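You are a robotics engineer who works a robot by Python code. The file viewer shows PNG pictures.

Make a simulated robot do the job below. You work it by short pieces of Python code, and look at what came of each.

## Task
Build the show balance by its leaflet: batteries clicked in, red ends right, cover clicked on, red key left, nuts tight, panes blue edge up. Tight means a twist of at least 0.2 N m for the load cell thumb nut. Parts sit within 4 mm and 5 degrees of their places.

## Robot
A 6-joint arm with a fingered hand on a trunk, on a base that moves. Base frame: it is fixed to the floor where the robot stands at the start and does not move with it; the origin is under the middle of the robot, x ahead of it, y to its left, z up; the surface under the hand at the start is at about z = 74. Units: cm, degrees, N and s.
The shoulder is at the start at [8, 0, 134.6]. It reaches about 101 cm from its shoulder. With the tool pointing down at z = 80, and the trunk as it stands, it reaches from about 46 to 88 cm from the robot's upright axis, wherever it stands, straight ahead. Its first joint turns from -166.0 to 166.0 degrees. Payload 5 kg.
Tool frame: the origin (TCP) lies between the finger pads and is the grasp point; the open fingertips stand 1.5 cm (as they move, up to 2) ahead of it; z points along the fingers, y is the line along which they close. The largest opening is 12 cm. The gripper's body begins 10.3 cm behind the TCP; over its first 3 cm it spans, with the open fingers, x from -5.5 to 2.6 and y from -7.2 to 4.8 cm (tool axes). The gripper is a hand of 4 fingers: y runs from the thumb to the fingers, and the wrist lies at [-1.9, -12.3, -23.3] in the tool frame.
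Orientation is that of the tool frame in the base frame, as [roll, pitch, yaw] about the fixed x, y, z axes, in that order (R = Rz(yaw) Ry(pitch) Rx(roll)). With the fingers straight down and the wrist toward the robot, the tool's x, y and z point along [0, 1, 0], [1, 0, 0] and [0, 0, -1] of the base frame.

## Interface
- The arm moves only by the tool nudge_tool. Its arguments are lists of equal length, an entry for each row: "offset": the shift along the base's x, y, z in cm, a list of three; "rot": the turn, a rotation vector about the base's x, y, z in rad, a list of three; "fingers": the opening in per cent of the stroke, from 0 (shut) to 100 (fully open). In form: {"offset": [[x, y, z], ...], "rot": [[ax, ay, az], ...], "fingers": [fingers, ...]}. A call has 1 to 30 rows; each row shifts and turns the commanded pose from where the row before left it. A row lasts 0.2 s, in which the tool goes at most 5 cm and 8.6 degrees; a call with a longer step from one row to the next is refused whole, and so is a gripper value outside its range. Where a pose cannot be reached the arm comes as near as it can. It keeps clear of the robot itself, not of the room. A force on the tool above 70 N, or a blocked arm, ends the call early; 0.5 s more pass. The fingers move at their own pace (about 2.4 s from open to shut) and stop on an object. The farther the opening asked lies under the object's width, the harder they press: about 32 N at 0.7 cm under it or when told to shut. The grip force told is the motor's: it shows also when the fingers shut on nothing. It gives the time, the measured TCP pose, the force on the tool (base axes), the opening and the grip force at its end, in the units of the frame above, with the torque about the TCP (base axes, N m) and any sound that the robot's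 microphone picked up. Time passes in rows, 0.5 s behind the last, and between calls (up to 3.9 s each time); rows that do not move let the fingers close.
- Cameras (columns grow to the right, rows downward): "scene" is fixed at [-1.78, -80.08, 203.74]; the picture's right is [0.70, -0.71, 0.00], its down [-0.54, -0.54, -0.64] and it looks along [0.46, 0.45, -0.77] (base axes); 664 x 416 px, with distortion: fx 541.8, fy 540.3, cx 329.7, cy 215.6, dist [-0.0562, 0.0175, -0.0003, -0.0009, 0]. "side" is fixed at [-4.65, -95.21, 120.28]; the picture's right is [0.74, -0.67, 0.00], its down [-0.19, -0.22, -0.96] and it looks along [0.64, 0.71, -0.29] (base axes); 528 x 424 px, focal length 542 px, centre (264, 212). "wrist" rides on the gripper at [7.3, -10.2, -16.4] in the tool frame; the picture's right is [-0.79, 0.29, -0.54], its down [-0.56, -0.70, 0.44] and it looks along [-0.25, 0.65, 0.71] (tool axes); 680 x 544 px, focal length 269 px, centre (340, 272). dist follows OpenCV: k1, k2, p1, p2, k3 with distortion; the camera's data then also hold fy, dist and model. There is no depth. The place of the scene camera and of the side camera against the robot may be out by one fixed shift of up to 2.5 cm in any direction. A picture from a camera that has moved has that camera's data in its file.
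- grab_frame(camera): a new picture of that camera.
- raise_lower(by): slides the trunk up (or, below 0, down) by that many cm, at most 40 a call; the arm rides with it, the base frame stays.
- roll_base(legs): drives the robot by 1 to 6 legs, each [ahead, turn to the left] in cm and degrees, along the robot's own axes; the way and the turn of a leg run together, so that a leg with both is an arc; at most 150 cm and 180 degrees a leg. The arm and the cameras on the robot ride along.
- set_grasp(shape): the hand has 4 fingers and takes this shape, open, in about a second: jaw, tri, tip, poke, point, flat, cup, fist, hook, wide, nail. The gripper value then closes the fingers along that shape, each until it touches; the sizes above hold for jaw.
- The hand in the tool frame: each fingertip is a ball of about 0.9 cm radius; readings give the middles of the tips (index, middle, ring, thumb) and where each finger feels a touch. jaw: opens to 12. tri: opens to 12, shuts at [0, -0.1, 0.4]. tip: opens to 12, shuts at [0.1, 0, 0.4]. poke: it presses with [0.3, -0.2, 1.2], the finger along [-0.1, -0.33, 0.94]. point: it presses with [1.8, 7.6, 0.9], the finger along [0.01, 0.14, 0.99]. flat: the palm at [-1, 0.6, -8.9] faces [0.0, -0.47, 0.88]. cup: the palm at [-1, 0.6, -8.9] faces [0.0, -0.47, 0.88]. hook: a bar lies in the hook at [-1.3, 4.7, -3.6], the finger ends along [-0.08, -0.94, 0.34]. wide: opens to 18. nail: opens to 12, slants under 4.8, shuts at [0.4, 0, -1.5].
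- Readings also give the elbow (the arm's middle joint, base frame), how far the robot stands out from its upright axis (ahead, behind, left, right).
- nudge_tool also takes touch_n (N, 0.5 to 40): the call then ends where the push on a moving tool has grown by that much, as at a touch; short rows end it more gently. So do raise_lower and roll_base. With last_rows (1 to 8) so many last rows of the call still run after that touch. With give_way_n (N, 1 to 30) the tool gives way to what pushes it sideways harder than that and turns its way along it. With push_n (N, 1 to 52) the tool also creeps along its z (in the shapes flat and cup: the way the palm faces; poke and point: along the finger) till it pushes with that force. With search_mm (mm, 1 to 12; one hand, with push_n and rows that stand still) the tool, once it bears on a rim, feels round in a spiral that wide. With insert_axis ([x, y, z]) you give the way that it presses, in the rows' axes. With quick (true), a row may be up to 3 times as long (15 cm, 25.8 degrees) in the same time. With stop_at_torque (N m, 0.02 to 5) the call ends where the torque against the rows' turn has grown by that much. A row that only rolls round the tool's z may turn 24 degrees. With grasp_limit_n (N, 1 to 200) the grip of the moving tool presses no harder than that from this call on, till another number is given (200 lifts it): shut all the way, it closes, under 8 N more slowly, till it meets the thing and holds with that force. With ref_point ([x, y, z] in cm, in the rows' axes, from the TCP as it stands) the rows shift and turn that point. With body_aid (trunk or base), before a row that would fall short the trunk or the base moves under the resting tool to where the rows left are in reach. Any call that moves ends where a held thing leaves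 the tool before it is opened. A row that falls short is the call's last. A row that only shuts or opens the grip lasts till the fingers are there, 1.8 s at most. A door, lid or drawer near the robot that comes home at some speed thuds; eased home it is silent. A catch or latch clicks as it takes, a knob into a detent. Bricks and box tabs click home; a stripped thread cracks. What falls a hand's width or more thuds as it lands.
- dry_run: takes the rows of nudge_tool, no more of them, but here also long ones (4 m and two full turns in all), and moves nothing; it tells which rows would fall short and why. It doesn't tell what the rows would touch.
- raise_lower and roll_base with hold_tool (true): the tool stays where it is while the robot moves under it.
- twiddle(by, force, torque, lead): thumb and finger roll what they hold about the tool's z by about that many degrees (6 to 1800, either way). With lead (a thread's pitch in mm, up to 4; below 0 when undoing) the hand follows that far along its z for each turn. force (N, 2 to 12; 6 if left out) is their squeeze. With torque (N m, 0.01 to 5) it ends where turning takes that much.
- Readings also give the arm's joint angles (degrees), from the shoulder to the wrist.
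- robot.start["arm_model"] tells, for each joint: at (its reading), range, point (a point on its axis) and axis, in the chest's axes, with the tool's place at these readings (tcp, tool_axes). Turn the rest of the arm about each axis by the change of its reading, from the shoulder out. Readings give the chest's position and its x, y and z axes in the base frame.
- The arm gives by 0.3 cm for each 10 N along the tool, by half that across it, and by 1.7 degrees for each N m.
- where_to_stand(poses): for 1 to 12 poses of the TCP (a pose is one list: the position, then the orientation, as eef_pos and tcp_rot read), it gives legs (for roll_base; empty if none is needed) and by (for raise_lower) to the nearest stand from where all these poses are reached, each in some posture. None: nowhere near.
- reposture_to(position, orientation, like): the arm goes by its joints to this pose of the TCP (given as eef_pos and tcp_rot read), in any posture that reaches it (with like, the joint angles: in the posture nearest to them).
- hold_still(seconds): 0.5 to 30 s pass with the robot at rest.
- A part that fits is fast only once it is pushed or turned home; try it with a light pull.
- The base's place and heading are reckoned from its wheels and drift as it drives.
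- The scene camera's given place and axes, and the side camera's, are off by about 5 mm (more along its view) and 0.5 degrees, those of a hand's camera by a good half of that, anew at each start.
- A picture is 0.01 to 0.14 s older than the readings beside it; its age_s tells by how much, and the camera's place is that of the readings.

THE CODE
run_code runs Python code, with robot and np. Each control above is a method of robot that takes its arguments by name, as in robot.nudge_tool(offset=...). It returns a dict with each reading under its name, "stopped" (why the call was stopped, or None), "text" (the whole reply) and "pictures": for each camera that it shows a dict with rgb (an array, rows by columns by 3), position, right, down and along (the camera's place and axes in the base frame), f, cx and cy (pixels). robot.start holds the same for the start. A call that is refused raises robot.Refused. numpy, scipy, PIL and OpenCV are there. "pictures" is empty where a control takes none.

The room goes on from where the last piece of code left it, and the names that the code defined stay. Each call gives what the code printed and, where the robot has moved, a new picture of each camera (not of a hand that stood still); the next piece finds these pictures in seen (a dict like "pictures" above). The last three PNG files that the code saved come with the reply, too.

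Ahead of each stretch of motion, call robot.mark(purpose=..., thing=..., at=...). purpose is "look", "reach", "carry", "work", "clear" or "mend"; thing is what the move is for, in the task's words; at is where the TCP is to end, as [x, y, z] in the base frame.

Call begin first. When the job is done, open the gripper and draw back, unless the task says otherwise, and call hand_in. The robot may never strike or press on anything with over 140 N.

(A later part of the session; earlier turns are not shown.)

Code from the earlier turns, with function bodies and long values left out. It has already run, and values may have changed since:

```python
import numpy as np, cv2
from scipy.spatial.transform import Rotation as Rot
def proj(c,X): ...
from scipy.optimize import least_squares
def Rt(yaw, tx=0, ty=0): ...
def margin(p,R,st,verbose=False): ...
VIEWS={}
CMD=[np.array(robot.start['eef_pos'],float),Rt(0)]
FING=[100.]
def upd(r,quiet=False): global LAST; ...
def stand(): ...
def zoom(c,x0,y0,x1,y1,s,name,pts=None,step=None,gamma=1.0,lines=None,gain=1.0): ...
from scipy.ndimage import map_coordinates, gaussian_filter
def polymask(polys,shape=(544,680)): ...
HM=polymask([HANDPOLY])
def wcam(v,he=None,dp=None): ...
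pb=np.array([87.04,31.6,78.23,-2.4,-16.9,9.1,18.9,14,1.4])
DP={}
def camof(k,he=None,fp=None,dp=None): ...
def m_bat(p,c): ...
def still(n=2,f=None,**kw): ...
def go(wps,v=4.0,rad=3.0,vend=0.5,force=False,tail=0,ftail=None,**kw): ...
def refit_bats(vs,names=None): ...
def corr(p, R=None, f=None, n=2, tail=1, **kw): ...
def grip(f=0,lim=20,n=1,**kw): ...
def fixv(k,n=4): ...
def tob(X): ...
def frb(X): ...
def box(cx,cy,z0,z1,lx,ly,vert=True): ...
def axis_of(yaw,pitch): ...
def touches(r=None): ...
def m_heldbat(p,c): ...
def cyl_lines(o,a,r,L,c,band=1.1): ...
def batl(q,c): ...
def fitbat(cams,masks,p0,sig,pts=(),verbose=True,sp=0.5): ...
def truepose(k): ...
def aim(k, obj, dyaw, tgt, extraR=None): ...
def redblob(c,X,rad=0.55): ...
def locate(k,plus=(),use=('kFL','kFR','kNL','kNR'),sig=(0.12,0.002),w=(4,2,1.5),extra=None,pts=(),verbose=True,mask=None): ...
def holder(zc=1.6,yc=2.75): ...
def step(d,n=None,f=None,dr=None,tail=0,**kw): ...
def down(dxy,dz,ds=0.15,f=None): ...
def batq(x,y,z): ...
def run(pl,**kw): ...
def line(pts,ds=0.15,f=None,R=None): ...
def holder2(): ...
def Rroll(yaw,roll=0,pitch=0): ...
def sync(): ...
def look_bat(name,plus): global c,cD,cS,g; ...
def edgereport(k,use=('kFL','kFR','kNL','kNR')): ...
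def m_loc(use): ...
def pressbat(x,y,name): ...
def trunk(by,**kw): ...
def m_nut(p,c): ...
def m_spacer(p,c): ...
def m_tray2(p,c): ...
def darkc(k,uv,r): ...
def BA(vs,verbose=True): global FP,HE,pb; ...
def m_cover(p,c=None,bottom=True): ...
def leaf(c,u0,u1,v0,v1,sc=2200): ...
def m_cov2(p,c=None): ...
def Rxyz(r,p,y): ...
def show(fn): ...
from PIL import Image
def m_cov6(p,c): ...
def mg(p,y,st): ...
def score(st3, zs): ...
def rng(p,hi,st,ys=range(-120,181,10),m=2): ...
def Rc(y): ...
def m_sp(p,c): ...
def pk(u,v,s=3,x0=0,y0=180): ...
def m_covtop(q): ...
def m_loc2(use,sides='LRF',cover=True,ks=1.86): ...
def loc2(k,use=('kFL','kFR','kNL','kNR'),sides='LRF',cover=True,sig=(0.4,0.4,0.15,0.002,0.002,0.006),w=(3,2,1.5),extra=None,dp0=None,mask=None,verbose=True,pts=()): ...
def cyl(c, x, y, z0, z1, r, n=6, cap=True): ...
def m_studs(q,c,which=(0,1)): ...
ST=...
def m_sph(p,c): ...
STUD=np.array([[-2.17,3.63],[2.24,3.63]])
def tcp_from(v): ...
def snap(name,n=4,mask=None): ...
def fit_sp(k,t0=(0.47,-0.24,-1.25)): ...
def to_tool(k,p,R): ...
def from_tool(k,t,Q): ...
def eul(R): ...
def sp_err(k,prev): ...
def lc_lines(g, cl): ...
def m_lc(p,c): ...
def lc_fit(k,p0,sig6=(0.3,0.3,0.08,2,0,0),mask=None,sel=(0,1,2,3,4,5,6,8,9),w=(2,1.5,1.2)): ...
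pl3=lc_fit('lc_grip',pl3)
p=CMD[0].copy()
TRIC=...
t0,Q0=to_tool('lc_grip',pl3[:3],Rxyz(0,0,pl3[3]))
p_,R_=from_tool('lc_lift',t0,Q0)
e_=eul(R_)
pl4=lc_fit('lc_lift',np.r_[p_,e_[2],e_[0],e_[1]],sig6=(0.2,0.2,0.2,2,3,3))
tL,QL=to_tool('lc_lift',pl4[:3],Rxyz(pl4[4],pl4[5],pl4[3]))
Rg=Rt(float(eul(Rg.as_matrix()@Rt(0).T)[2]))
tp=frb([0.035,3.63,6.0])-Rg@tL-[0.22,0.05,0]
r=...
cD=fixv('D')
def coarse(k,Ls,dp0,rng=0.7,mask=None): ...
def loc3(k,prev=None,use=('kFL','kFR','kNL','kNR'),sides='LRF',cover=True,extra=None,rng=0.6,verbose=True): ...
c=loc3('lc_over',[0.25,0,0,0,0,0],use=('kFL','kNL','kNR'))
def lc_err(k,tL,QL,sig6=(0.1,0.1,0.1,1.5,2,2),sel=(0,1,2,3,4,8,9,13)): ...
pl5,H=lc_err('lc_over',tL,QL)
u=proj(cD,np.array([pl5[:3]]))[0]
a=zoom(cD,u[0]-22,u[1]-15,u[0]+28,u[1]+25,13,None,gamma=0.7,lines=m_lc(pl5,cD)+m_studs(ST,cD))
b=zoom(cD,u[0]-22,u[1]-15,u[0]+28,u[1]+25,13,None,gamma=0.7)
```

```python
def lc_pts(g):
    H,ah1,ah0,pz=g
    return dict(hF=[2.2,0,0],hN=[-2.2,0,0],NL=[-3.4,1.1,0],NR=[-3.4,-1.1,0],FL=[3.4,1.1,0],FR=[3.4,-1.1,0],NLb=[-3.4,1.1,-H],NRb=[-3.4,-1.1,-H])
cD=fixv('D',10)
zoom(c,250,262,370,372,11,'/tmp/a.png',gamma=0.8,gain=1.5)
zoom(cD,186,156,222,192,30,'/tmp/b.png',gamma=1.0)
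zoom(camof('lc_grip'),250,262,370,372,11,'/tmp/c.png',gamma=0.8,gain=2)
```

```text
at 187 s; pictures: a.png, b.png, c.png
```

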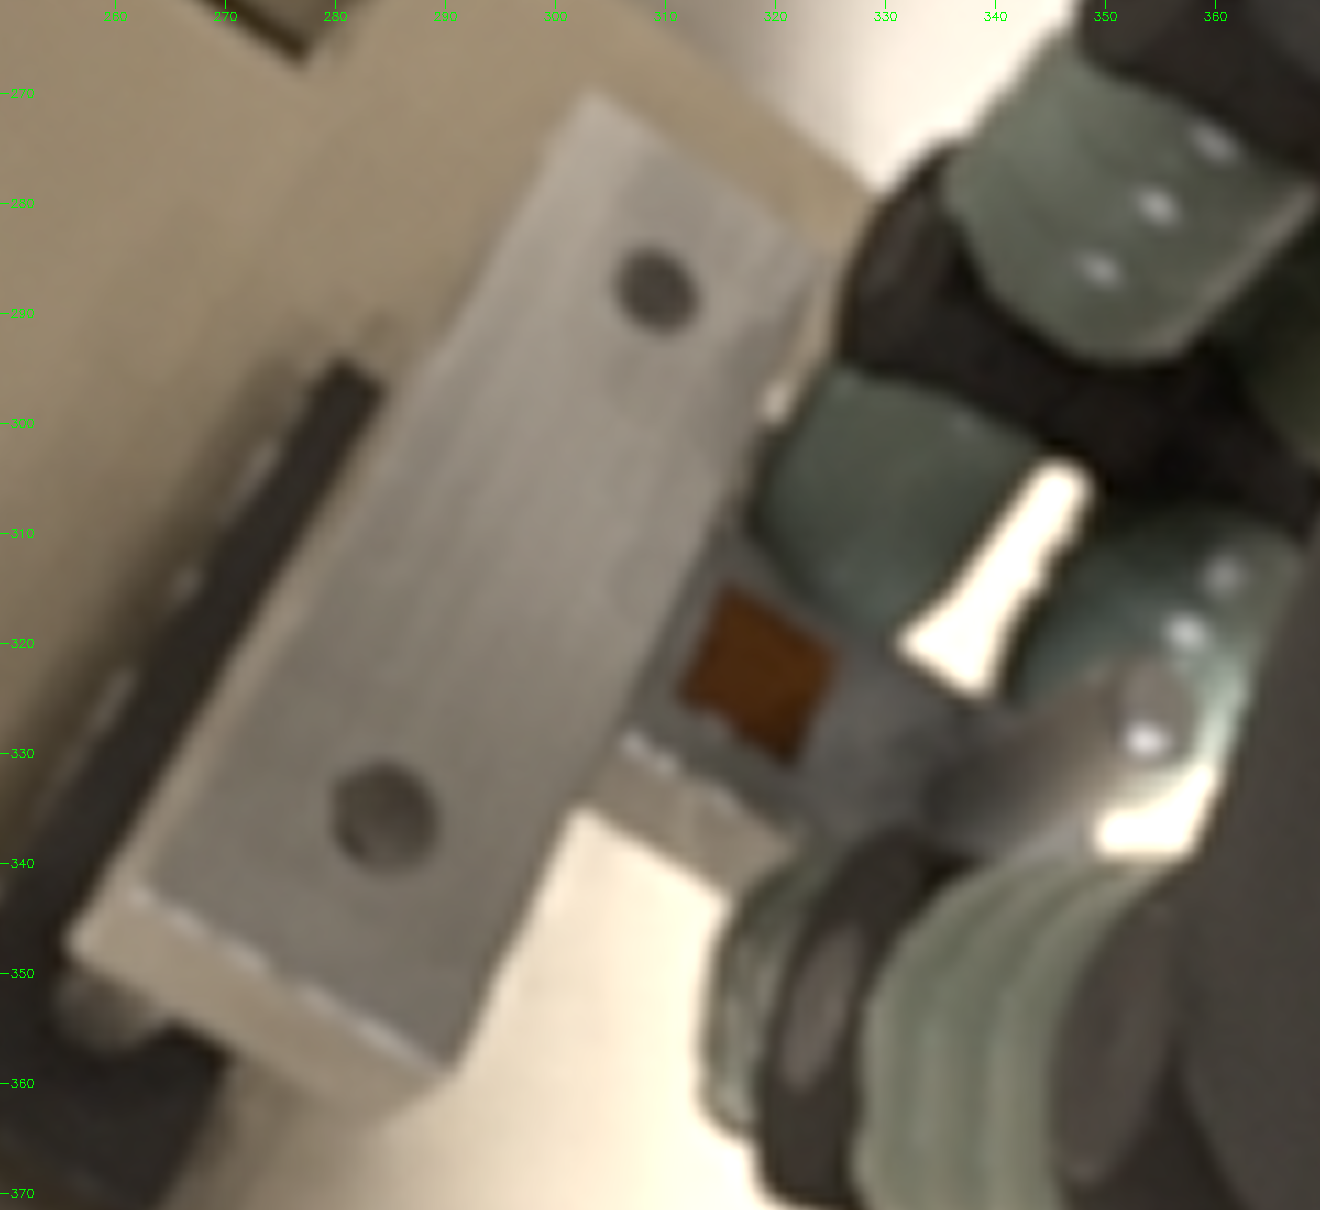

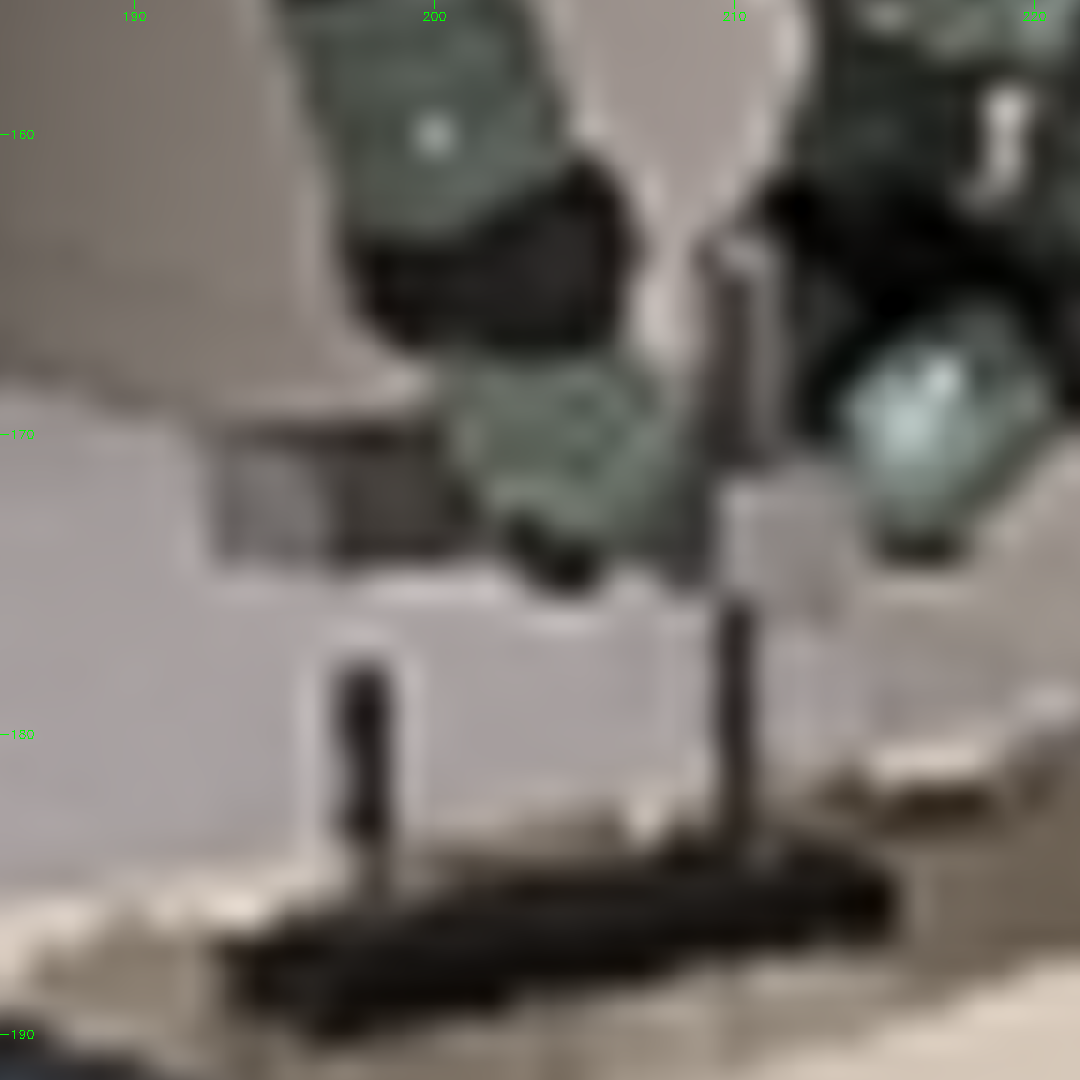

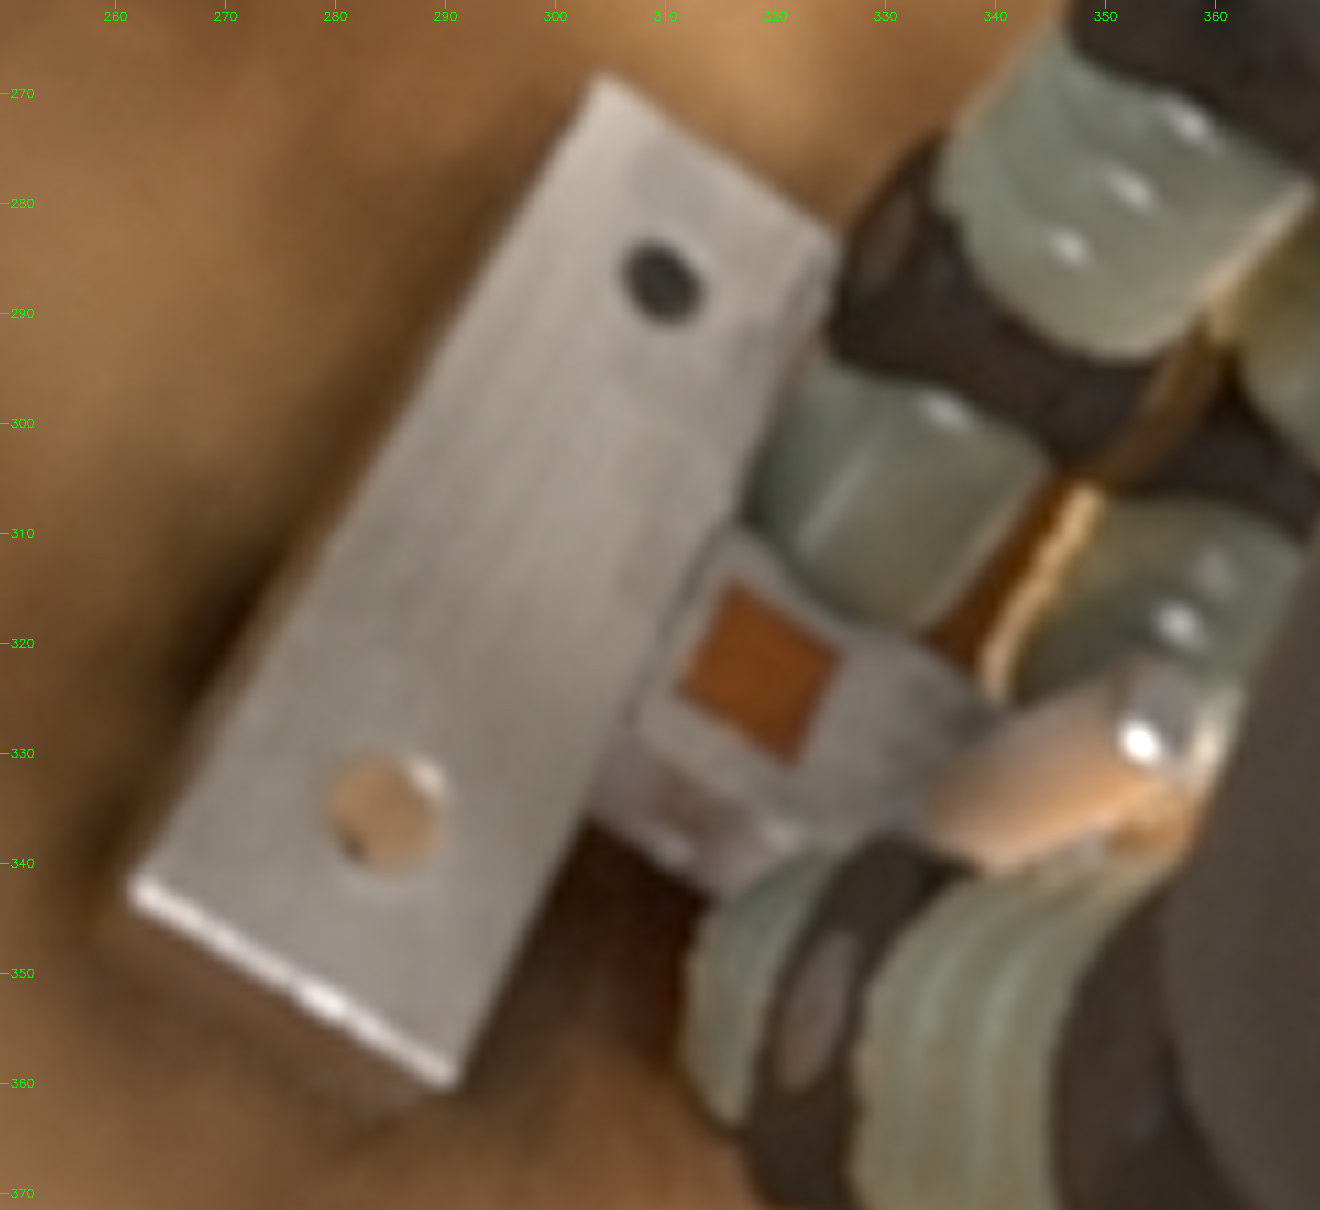

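```python
pw=lambda u,v:np.array(pk(u,v,11,250,262)); pd=lambda u,v:np.array(pk(u,v,30,186,156))
OW={'hF':pw(657,292),'hN':pw(384,818),'FL':pw(592,88),'FR':pw(825,255),'NR':pw(457,1074),'NL':pw(130,890),'NLb':pw(62,943),'NRb':pw(378,1122),'g':pw(760,673),'pin':pw(1155,712)}
OG={'hF':pw(661,284),'hN':pw(383,812),'FL':pw(602,72),'FR':pw(838,240),'NR':pw(455,1088),'NL':pw(127,893),'NRb':pw(378,1120),'g':pw(761,673),'pin':pw(1153,713)}
OD={'NLb':pd(215,568),'NRb':pd(335,578),'NL':pd(205,430),'aNb':pd(715,600),'aN':pd(718,482),'pin':pd(740,232)}
def LP(g): 
    H,gy,pz=g; return dict(hF=[2.2,0,0],hN=[-2.2,0,0],NL=[-3.4,1.1,0],NR=[-3.4,-1.1,0],FL=[3.4,1.1,0],FR=[3.4,-1.1,0],NLb=[-3.4,1.1,-H],NRb=[-3.4,-1.1,-H],g=[0,gy,-0.02],pin=[0,-3.6,pz],aN=[-0.9,-4.55,-0.03],aNb=[-0.9,-4.55,-H])
cG=camof('lc_grip')
sB=[frb([STUD[0,0],STUD[0,1],3.5]),frb([STUD[1,0],STUD[1,1],3.5])]
off=np.mean([pd(362,660)-proj(cD,sB[0])[0]],0); print('side offset',off,pd(735,598)-proj(cD,sB[1])[0], pd(335,1040)-proj(cD,frb([-3.35,2.52,0]))[0])
def f(x):
    P=LP(x[10:13]); R=Rxyz(x[4],x[5],x[3]); Rg_=Rxyz(0,0,x[9]); out=[]
    for n,u in OW.items(): out+=list((proj(c,x[:3]+R@P[n])[0]-u)/(0.25 if n in('hF','hN','g') else 0.6))
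    for n,u in OG.items(): out+=list((proj(cG,x[6:9]+Rg_@P[n])[0]-u)/(0.25 if n in('hF','hN','g') else 0.6))
    for n,u in OD.items(): out+=list((proj(cD,x[:3]+R@P[n])[0]+x[13:15]-u)/0.3)
    return np.r_[out,(x[13:15]-[-0.1,-0.2])/0.2,(x[10]-1.2)/0.05]
s=least_squares(f,np.r_[87.7,35.1,83.9,-3,0,0,pl3[:4],1.2,-1.9,2.25,0,0]); x=s.x; print(x.round(3),np.sqrt(np.diag(np.linalg.inv(s.jac.T@s.jac))).round(2)); print(s.fun.round(1))
R=Rxyz(x[4],x[5],x[3]); H=np.array([tob(x[:3]+R@[s_*2.2,0,-1.2]) for s_ in(-1,1)]); print(H.round(3),(STUD-H[:,:2]).round(3))
tL,QL=to_tool('lc_over',x[:3],R); print(tL, to_tool('lc_grip',x[6:9],np.eye(3))[0])
```

```text
side offset [-0.23725989 -0.41283739] [-0.11648418 -0.27343668] [-0.26777263 -0.47469481]
[87.773 35.044 83.784 -2.346 -2.448  1.361 57.056 15.353 76.056 28.31
  1.194 -1.836  2.202 -0.188 -0.192] [0.03 0.02 0.05 0.24 0.57 0.44 0.04 0.01 0.07 0.22 0.03 0.02 0.05 0.13
 0.17]
[-0.3 -0.7  0.1 -1.7  0.1 -0.   2.2 -0.1 -0.5  1.  -0.   0.2  1.   0.8
  0.   0.8 -0.7  1.8 -0.6 -1.1 -0.2 -1.4  1.   0.3 -0.4  0.1  0.8  0.6
 -0.4 -0.8  0.8 -0.1 -0.7  0.3 -1.1  0.8  0.3  0.5 -1.3 -1.4 -1.1  0.7
 -0.8  0.7  2.2 -0.1  1.4 -0.1  0.3  0.1 -0.4  0.  -0.1]
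[[-2.128  3.564  4.642]
 [ 2.271  3.606  4.538]] [[-0.042  0.066]
 [-0.031  0.024]]
[3.23167757 0.08286211 0.40884518] [3.2580321  0.05901763 0.2935584 ]
at 187 s; pictures: none, as the robot has not moved
```

```python
def move_to(k,t,Q,pw_,Rw,n=3,tail=2,bias=(0,0,0),**kw):
    # bring the held frame (t,Q in tool) to world pose (pw_,Rw), by a relative move from view k
    pT,RT_=truepose(k); Rn=Rw@Q.T; pn=np.array(pw_)-Rn@t
    d=pn-pT+bias; dr=np.degrees(Rot.from_matrix(Rn@RT_.T).as_rotvec()); print('move',d.round(3),dr.round(2))
    return run(step(d,n=n,dr=dr,tail=tail),**kw)
r=move_to('lc_over',tL,QL,frb([0.035,3.63,5.0]),Rxyz(-0.5,0.3,pb[3]))
snap('lc_near',mask=TRIC); c=loc3('lc_near','lc_over',use=('kFL','kNL','kNR'),rng=0.3)
def held(k,t,Q,pts):
    p_,R_=from_tool(k,t,Q); H=np.array([tob(p_+R_@np.array(a)) for a in pts]); print('held',H.round(3).tolist(),'eul',eul(R_).round(2)); return H
H=held('lc_near',tL,QL,[[-2.2,0,-1.2],[2.2,0,-1.2]]); print((STUD-H[:,:2]).round(3))
zoom(c,250,262,370,372,11,'/tmp/a.png',gamma=0.8,gain=1.5)
```

```text
move [-0.104 -0.014 -0.899] [ 1.9  -1.15 -0.57]
t 188.3 pos [87.38, 31.67, 83.31] yaw -1.5 z [ 0.02   0.034 -0.999] F [-0.2, -0.3, -0.6] M [-0.03, -0.04, -0.05] w 1.3 g 14.0 stop None
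   >> mean force: [-0.53, -0.28, -0.76]
   >> touch: [[1.11, 0.94, 0.54], [-1.04, 0.76, 0.33], -, [0.0, -0.97, 0.31]]
   >> joints allow a turn about the tool's z of: [40.0, -70.0]
   cmd [87.3  31.7  83.39] err [ 0.08 -0.03 -0.08]
loc lc_near [ 0.246 -0.034 -0.022] [-0.26 -0.02 -0.16] sd [0.008 0.01  0.015] n 150 med 0.17
held [[-2.079, 3.556, 3.772], [2.321, 3.526, 3.778]] eul [-0.57 -0.08 -3.28]
[[-0.091  0.074]
 [-0.081  0.104]]
at 188 s; pictures: scene, wrist, side, a.png
```

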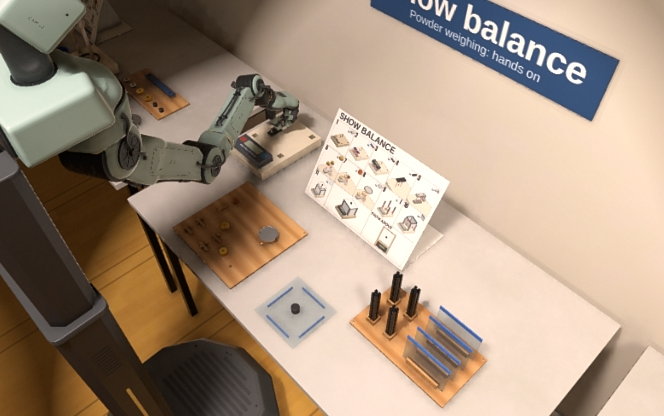

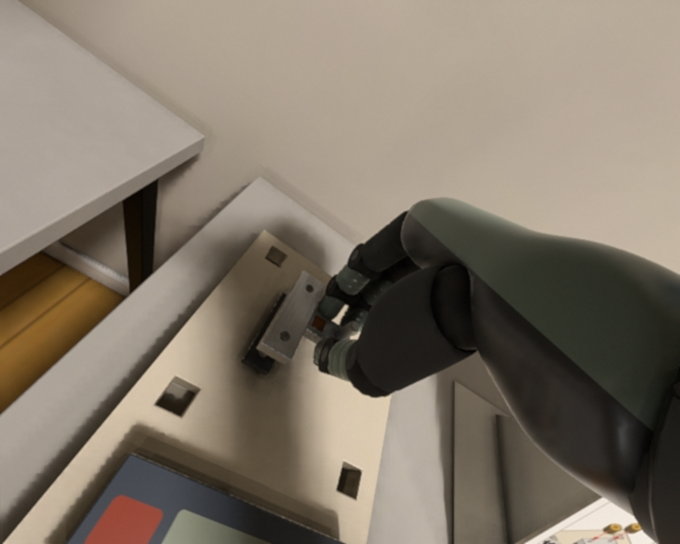

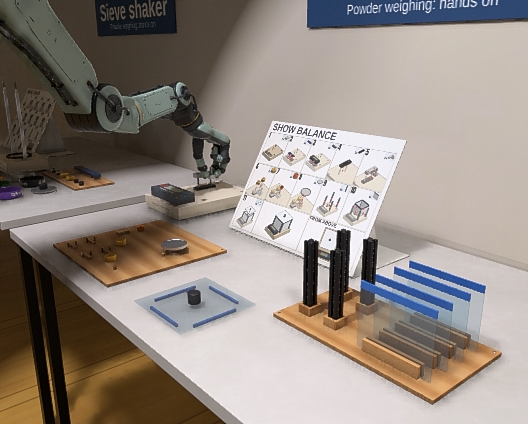

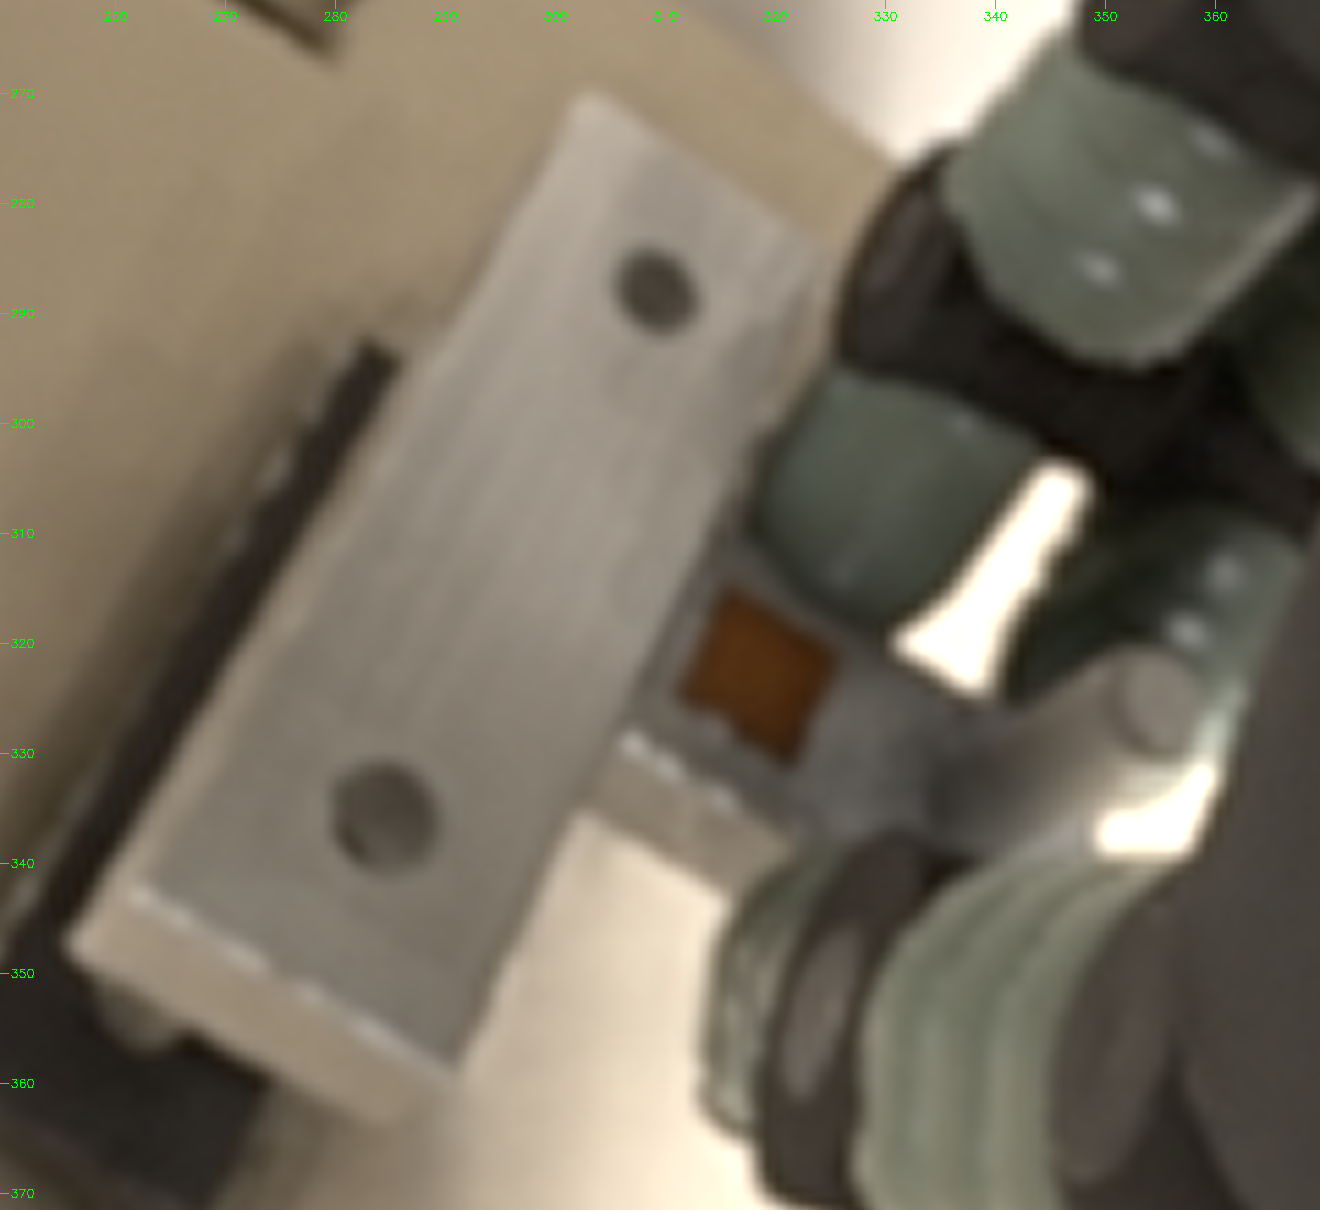

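```python
r=run(line([[-0.05,0.07,-0.1],[0,0,-1.0]],ds=0.125),touch_n=2)
snap('lc_in',mask=TRIC); c=loc3('lc_in','lc_near',use=('kFL','kNL','kNR'),rng=0.3)
H=held('lc_in',tL,QL,[[-2.2,0,-1.2],[2.2,0,-1.2]]); print((STUD-H[:,:2]).round(3))
zoom(c,250,262,370,372,11,'/tmp/a.png',gamma=0.8,gain=1.5)
```

```text
t 190.7 pos [87.46, 31.8, 82.33] yaw -1.5 z [ 0.02   0.034 -0.999] F [-0.2, -0.3, 0.1] M [-0.05, 0.01, 0.01] w 1.37 g 14.1 stop None
   >> touch: [[1.09, 0.8, 0.48], [-1.09, 0.82, 0.42], -, [0.03, -0.95, 0.32]]
   >> joints allow a turn about the tool's z of: [40.0, -70.0]
   cmd [87.25 31.77 82.29] err [0.21 0.03 0.04]
loc lc_in [ 0.374 -0.129 -0.006] [-0.25 -0.21 -0.17] sd [0.007 0.009 0.013] n 138 med 0.16
held [[-2.018, 3.641, 2.772], [2.382, 3.617, 2.775]] eul [-0.61 -0.04 -3.2 ]
[[-0.152 -0.011]
 [-0.142  0.013]]
at 191 s; pictures: scene, wrist, side, a.png
```

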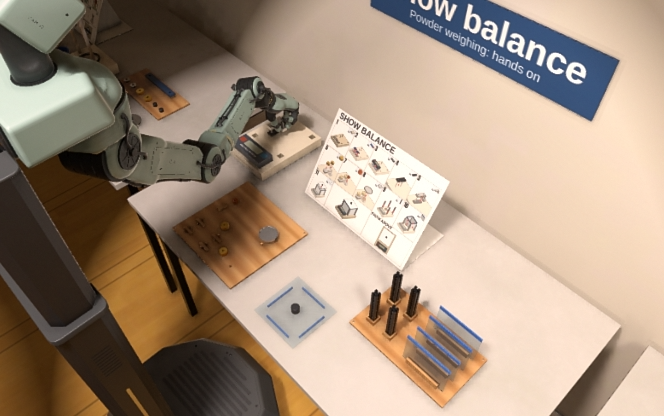

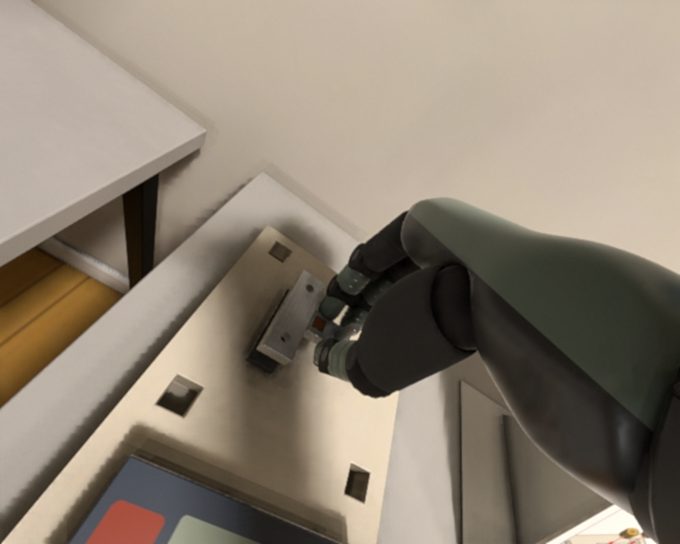

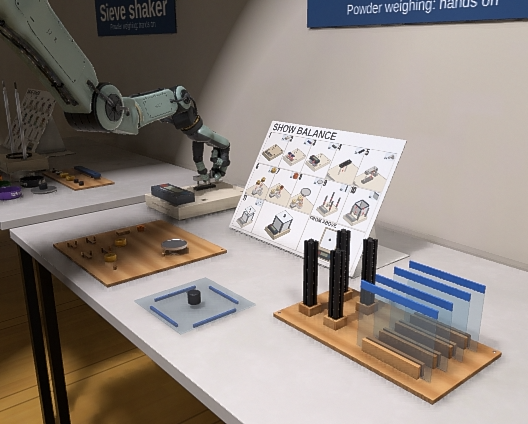

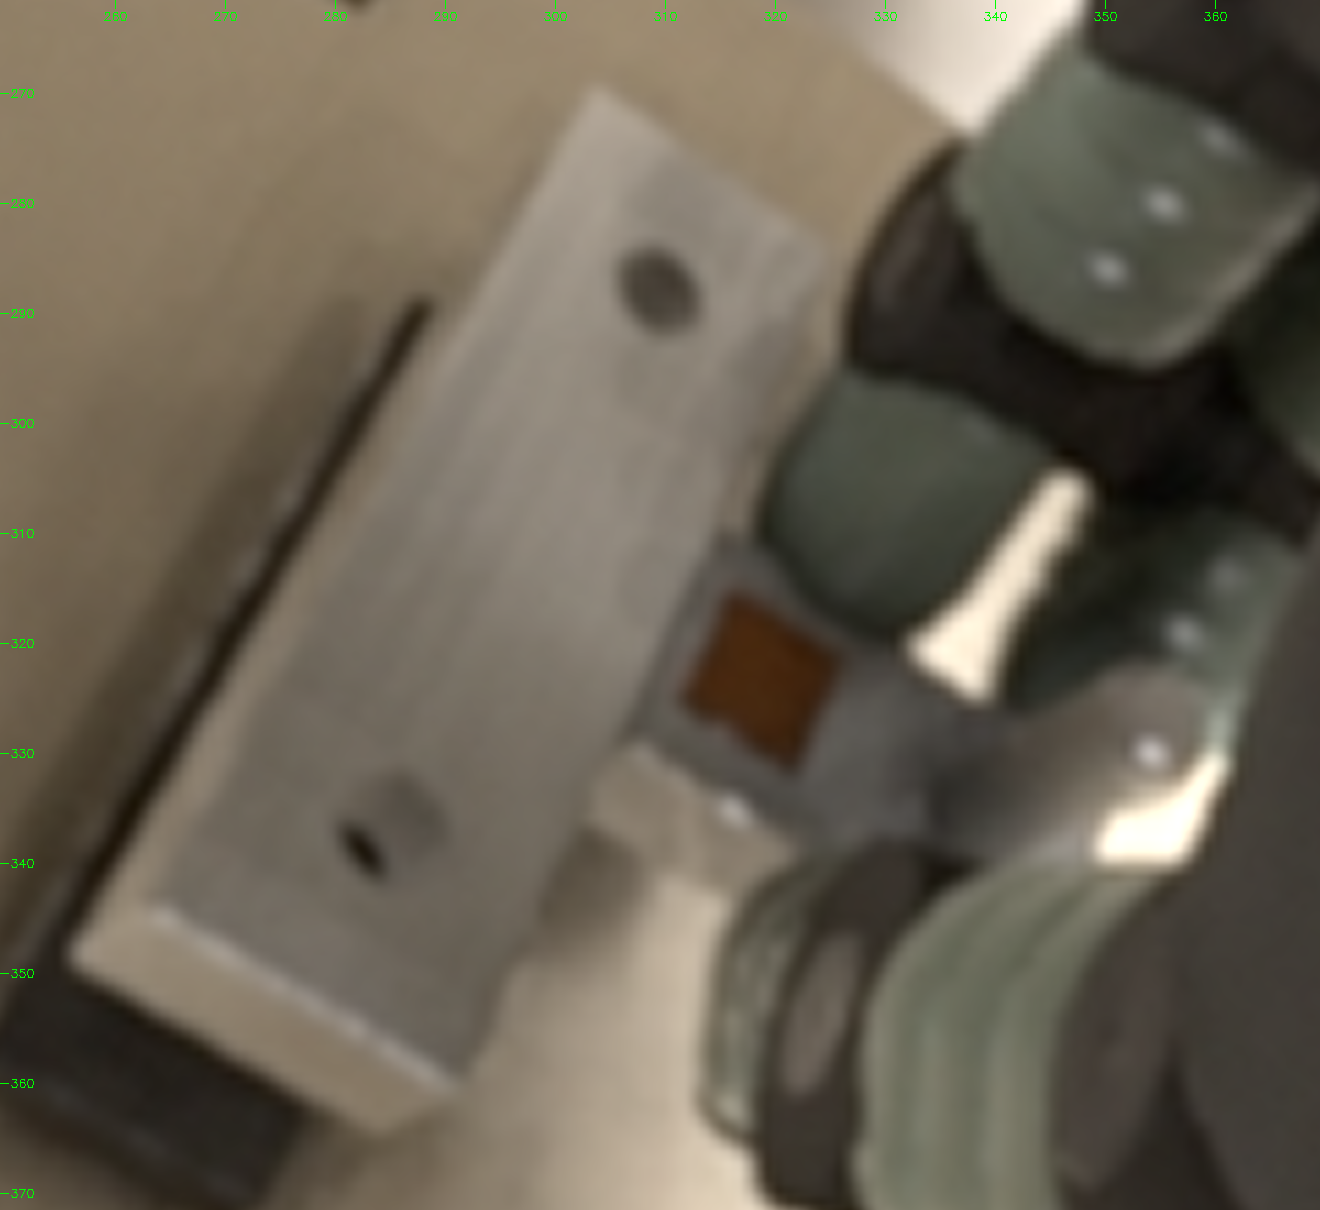

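```python
r=run([(CMD[0]+[-0.1*min(k/2,1),0,-0.42*k],CMD[1],0) for k in range(1,5)]+[(CMD[0]+[-0.1,0,-1.68-0.15*k],CMD[1],0) for k in range(1,7)],touch_n=3)
snap('lc_seat',mask=TRIC); c=loc3('lc_seat','lc_in',use=('kFL','kNL','kNR'),rng=0.3)
H=held('lc_seat',tL,QL,[[-2.2,0,-1.2],[2.2,0,-1.2]]); print((STUD-H[:,:2]).round(3))
zoom(c,250,255,370,372,11,'/tmp/a.png',gamma=0.8,gain=1.5)
cD=fixv('D',6); zoom(cD,186,166,222,196,30,'/tmp/b.png',gamma=0.8)
```

```text
t 193.1 pos [87.32, 31.94, 80.2] yaw -1.6 z [ 0.02   0.036 -0.999] F [0.2, -0.7, 1.6] M [-0.02, 0.01, 0.01] w 1.38 g 13.9 stop stopped in row 9: the force on the tool changed by as much as was asked; the commanded pose now lies on the row's line, as far along as the tool got
   >> touch: [[1.08, 0.82, 0.41], [-1.22, 0.87, 0.4], -, [-0.01, -1.05, 0.27]]
   >> joints allow a turn about the tool's z of: [30.0, -70.0]
   >> stopped in row 9: the force on the tool changed by as much as was asked; the commanded pose now lies on the row's line, as far along as the tool got
loc lc_seat [ 0.178 -0.088 -0.026] [-0.26 -0.19 -0.12] sd [0.005 0.007 0.012] n 127 med 0.15
held [[-2.147, 3.623, 0.656], [2.253, 3.596, 0.664]] eul [-0.52 -0.09 -3.24]
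[[-0.023  0.007]
 [-0.013  0.034]]
at 193 s; pictures: scene, wrist, side, a.png, b.png
```

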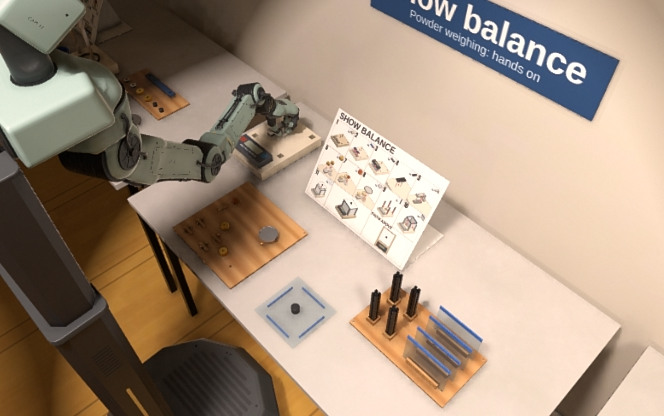

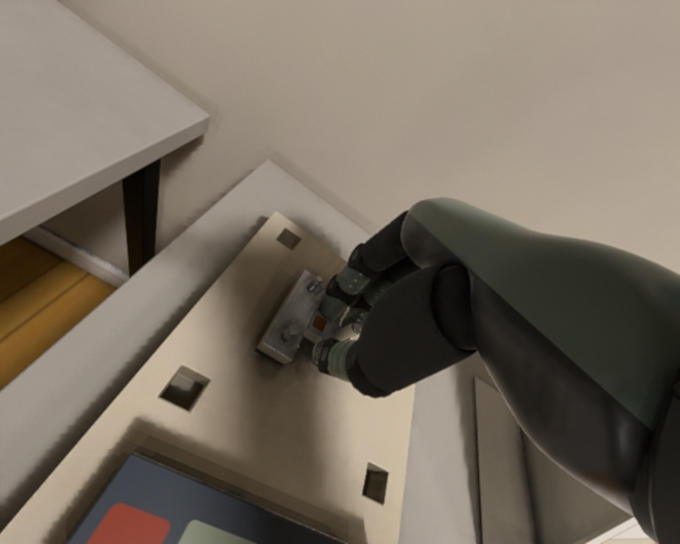

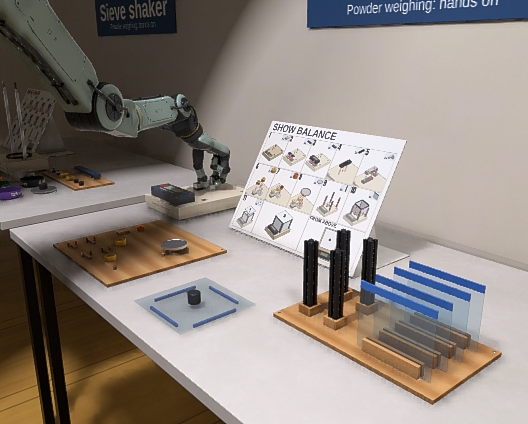

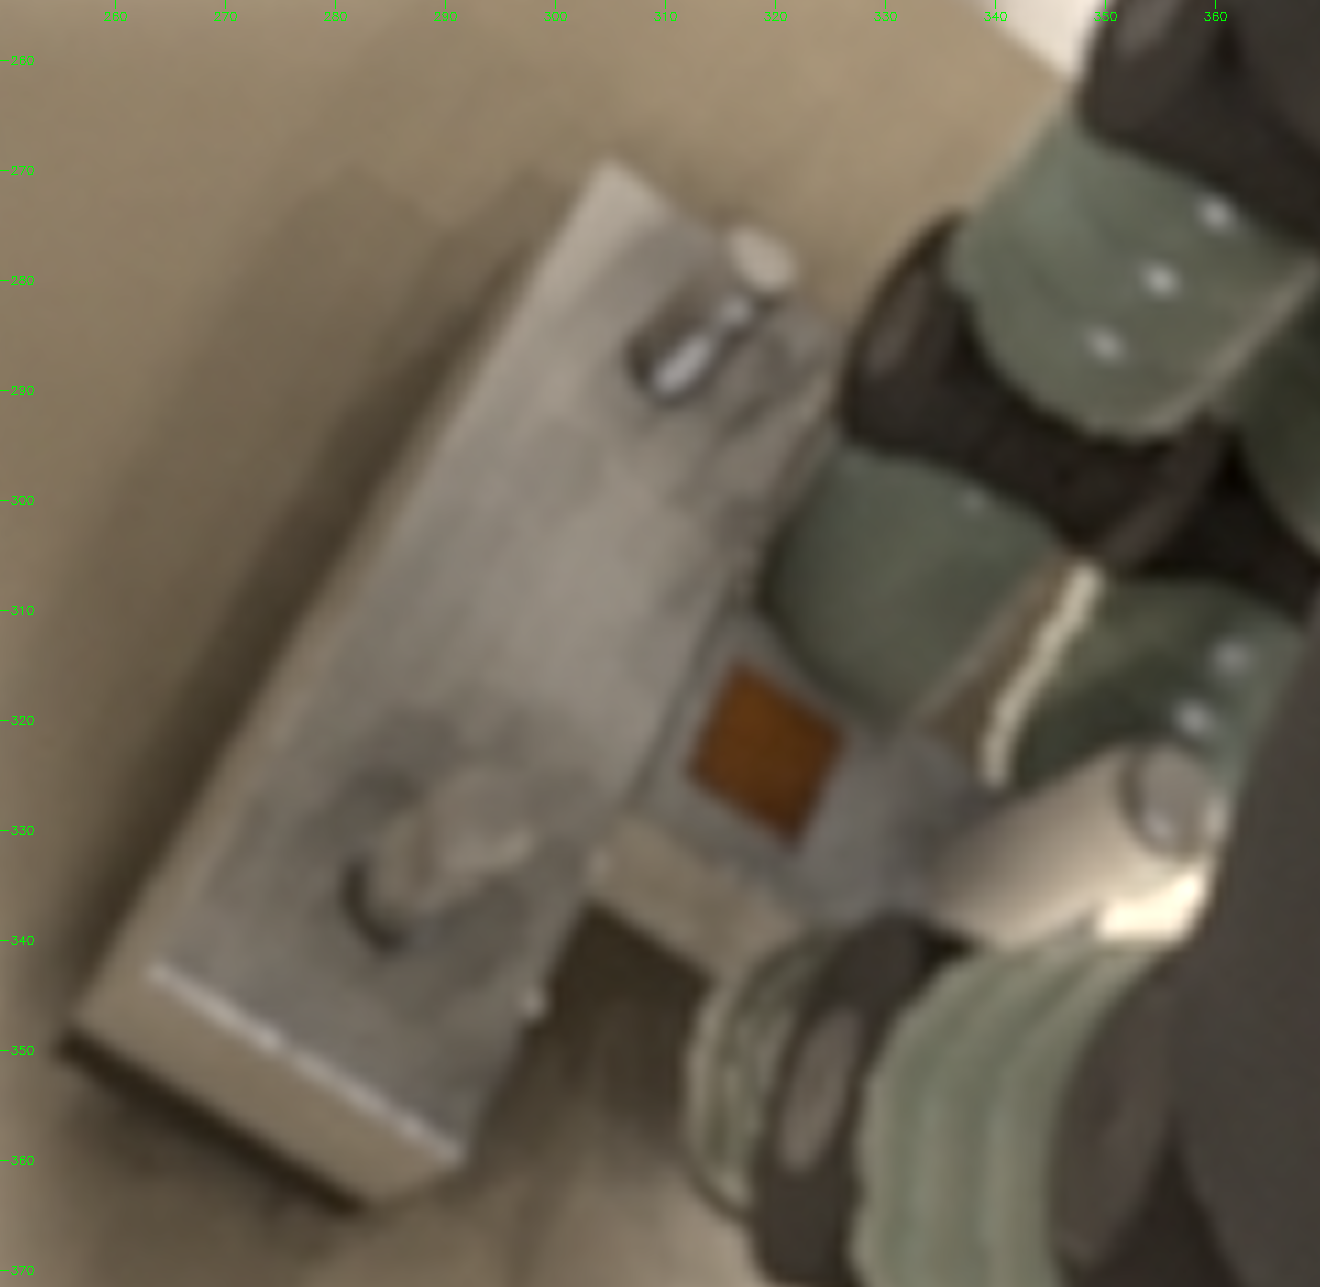

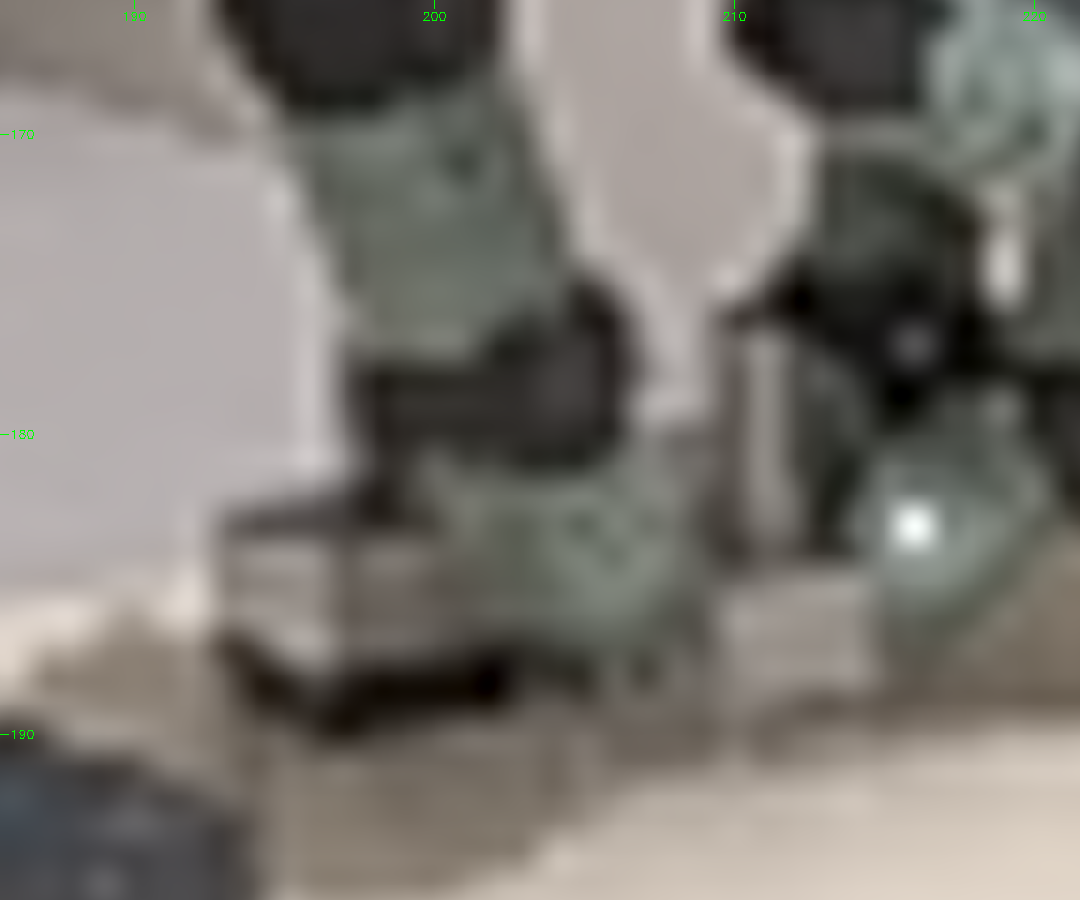

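```python
robot.mark(purpose='clear',thing='load cell',at=[85,30.5,87])
p=CMD[0].copy(); R=CMD[1]; R0_=Rt(2)
def slerp(Ra,Rb,t): return Rot.from_rotvec(Rot.from_matrix(Rb@Ra.T).as_rotvec()*t).as_matrix()@Ra
pl=[(p+[0,0,0.05],R,24),(p+[0,0,0.1],R,26),(p+[0,0,0.8],R,27),(p+[0,0,2.2],R,28),(p+[0,0,3.9],R,30),(p+[-0.6,-0.3,5.5],slerp(R,R0_,0.4),38),(p+[-1.6,-0.8,6.5],slerp(R,R0_,0.8),46),(p+[-2.2,-1.1,6.8],R0_,54)]
r=run(pl)
robot.mark(purpose='reach',thing='thumb nut',at=[48.95,15.7,76.5])
r=upd(robot.set_grasp(shape='tip')); FING[0]=100
TIPO=polymask([[(680,255),(560,232),(490,205),(440,194),(410,203),(372,235),(345,262),(350,282),(362,300),(355,350),(335,380),(300,400),(278,430),(285,458),(340,455),(390,425),(482,365),(540,450),(640,544),(680,544)]])
snap('lc_done',mask=TIPO); c=loc3('lc_done','lc_seat',use=('kFL','kNL','kNR'),rng=0.4)
pLC=np.r_[frb([0.04,3.61,1.8]),pb[3],0,0]; pLC=lc_fit('lc_done',pLC,sig6=(0.1,0.1,0.1,1,2,2),sel=(0,1,2,3,4,5,6,7,10,11,12,13,14,15)); print(tob(pLC[:3]))
u=proj(c,np.array([frb([0,2,2])]))[0]; zoom(c,u[0]-50,u[1]-45,u[0]+50,u[1]+45,12,'/tmp/a.png',gamma=0.7,lines=m_lc(pLC,c))
cD=fixv('D',6); zoom(cD,186,166,222,196,30,'/tmp/b.png',gamma=0.8)
print([round(margin(np.array([48.95,15.7,h]),Rt(y),stand()),1) for y in(80,85,90,95) for h in(76.3,83)])
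```

```text
t 196.0 pos [85.14, 30.63, 87.07] yaw 2.0 z [-0.002  0.005 -1.   ] F [-0.7, 0.1, 0.4] M [-0.02, 0.0, 0.04] w 6.13 g 0.1 stop None
   >> joints allow a turn about the tool's z of: [60.0, -90.0]
   cmd [84.95 30.67 87.  ] err [ 0.19 -0.04  0.07]
t 196.9 pos [85.14, 30.63, 87.06] yaw 1.9 z [-0.002  0.005 -1.   ] F [-0.8, 0.6, -0.1] M [-0.02, 0.01, 0.0] w 11.79 g 0.1 stop None
loc lc_done [ 0.275 -0.01  -0.015] [-0.31 -0.2  -0.14] sd [0.008 0.015 0.012] n 196 med 0.13
lc [87.613 35.074 80.04  -3.328 -1.451 -0.731] tool [4.332 2.428 6.965]
[-0.06154119  3.65883249  2.04520497]
[np.float64(3.2), np.float64(5.9), np.float64(5.4), np.float64(8.1), np.float64(7.5), np.float64(7.8), np.float64(9.7), np.float64(5.0)]
at 197 s; pictures: scene, wrist, side, a.png, b.png
```

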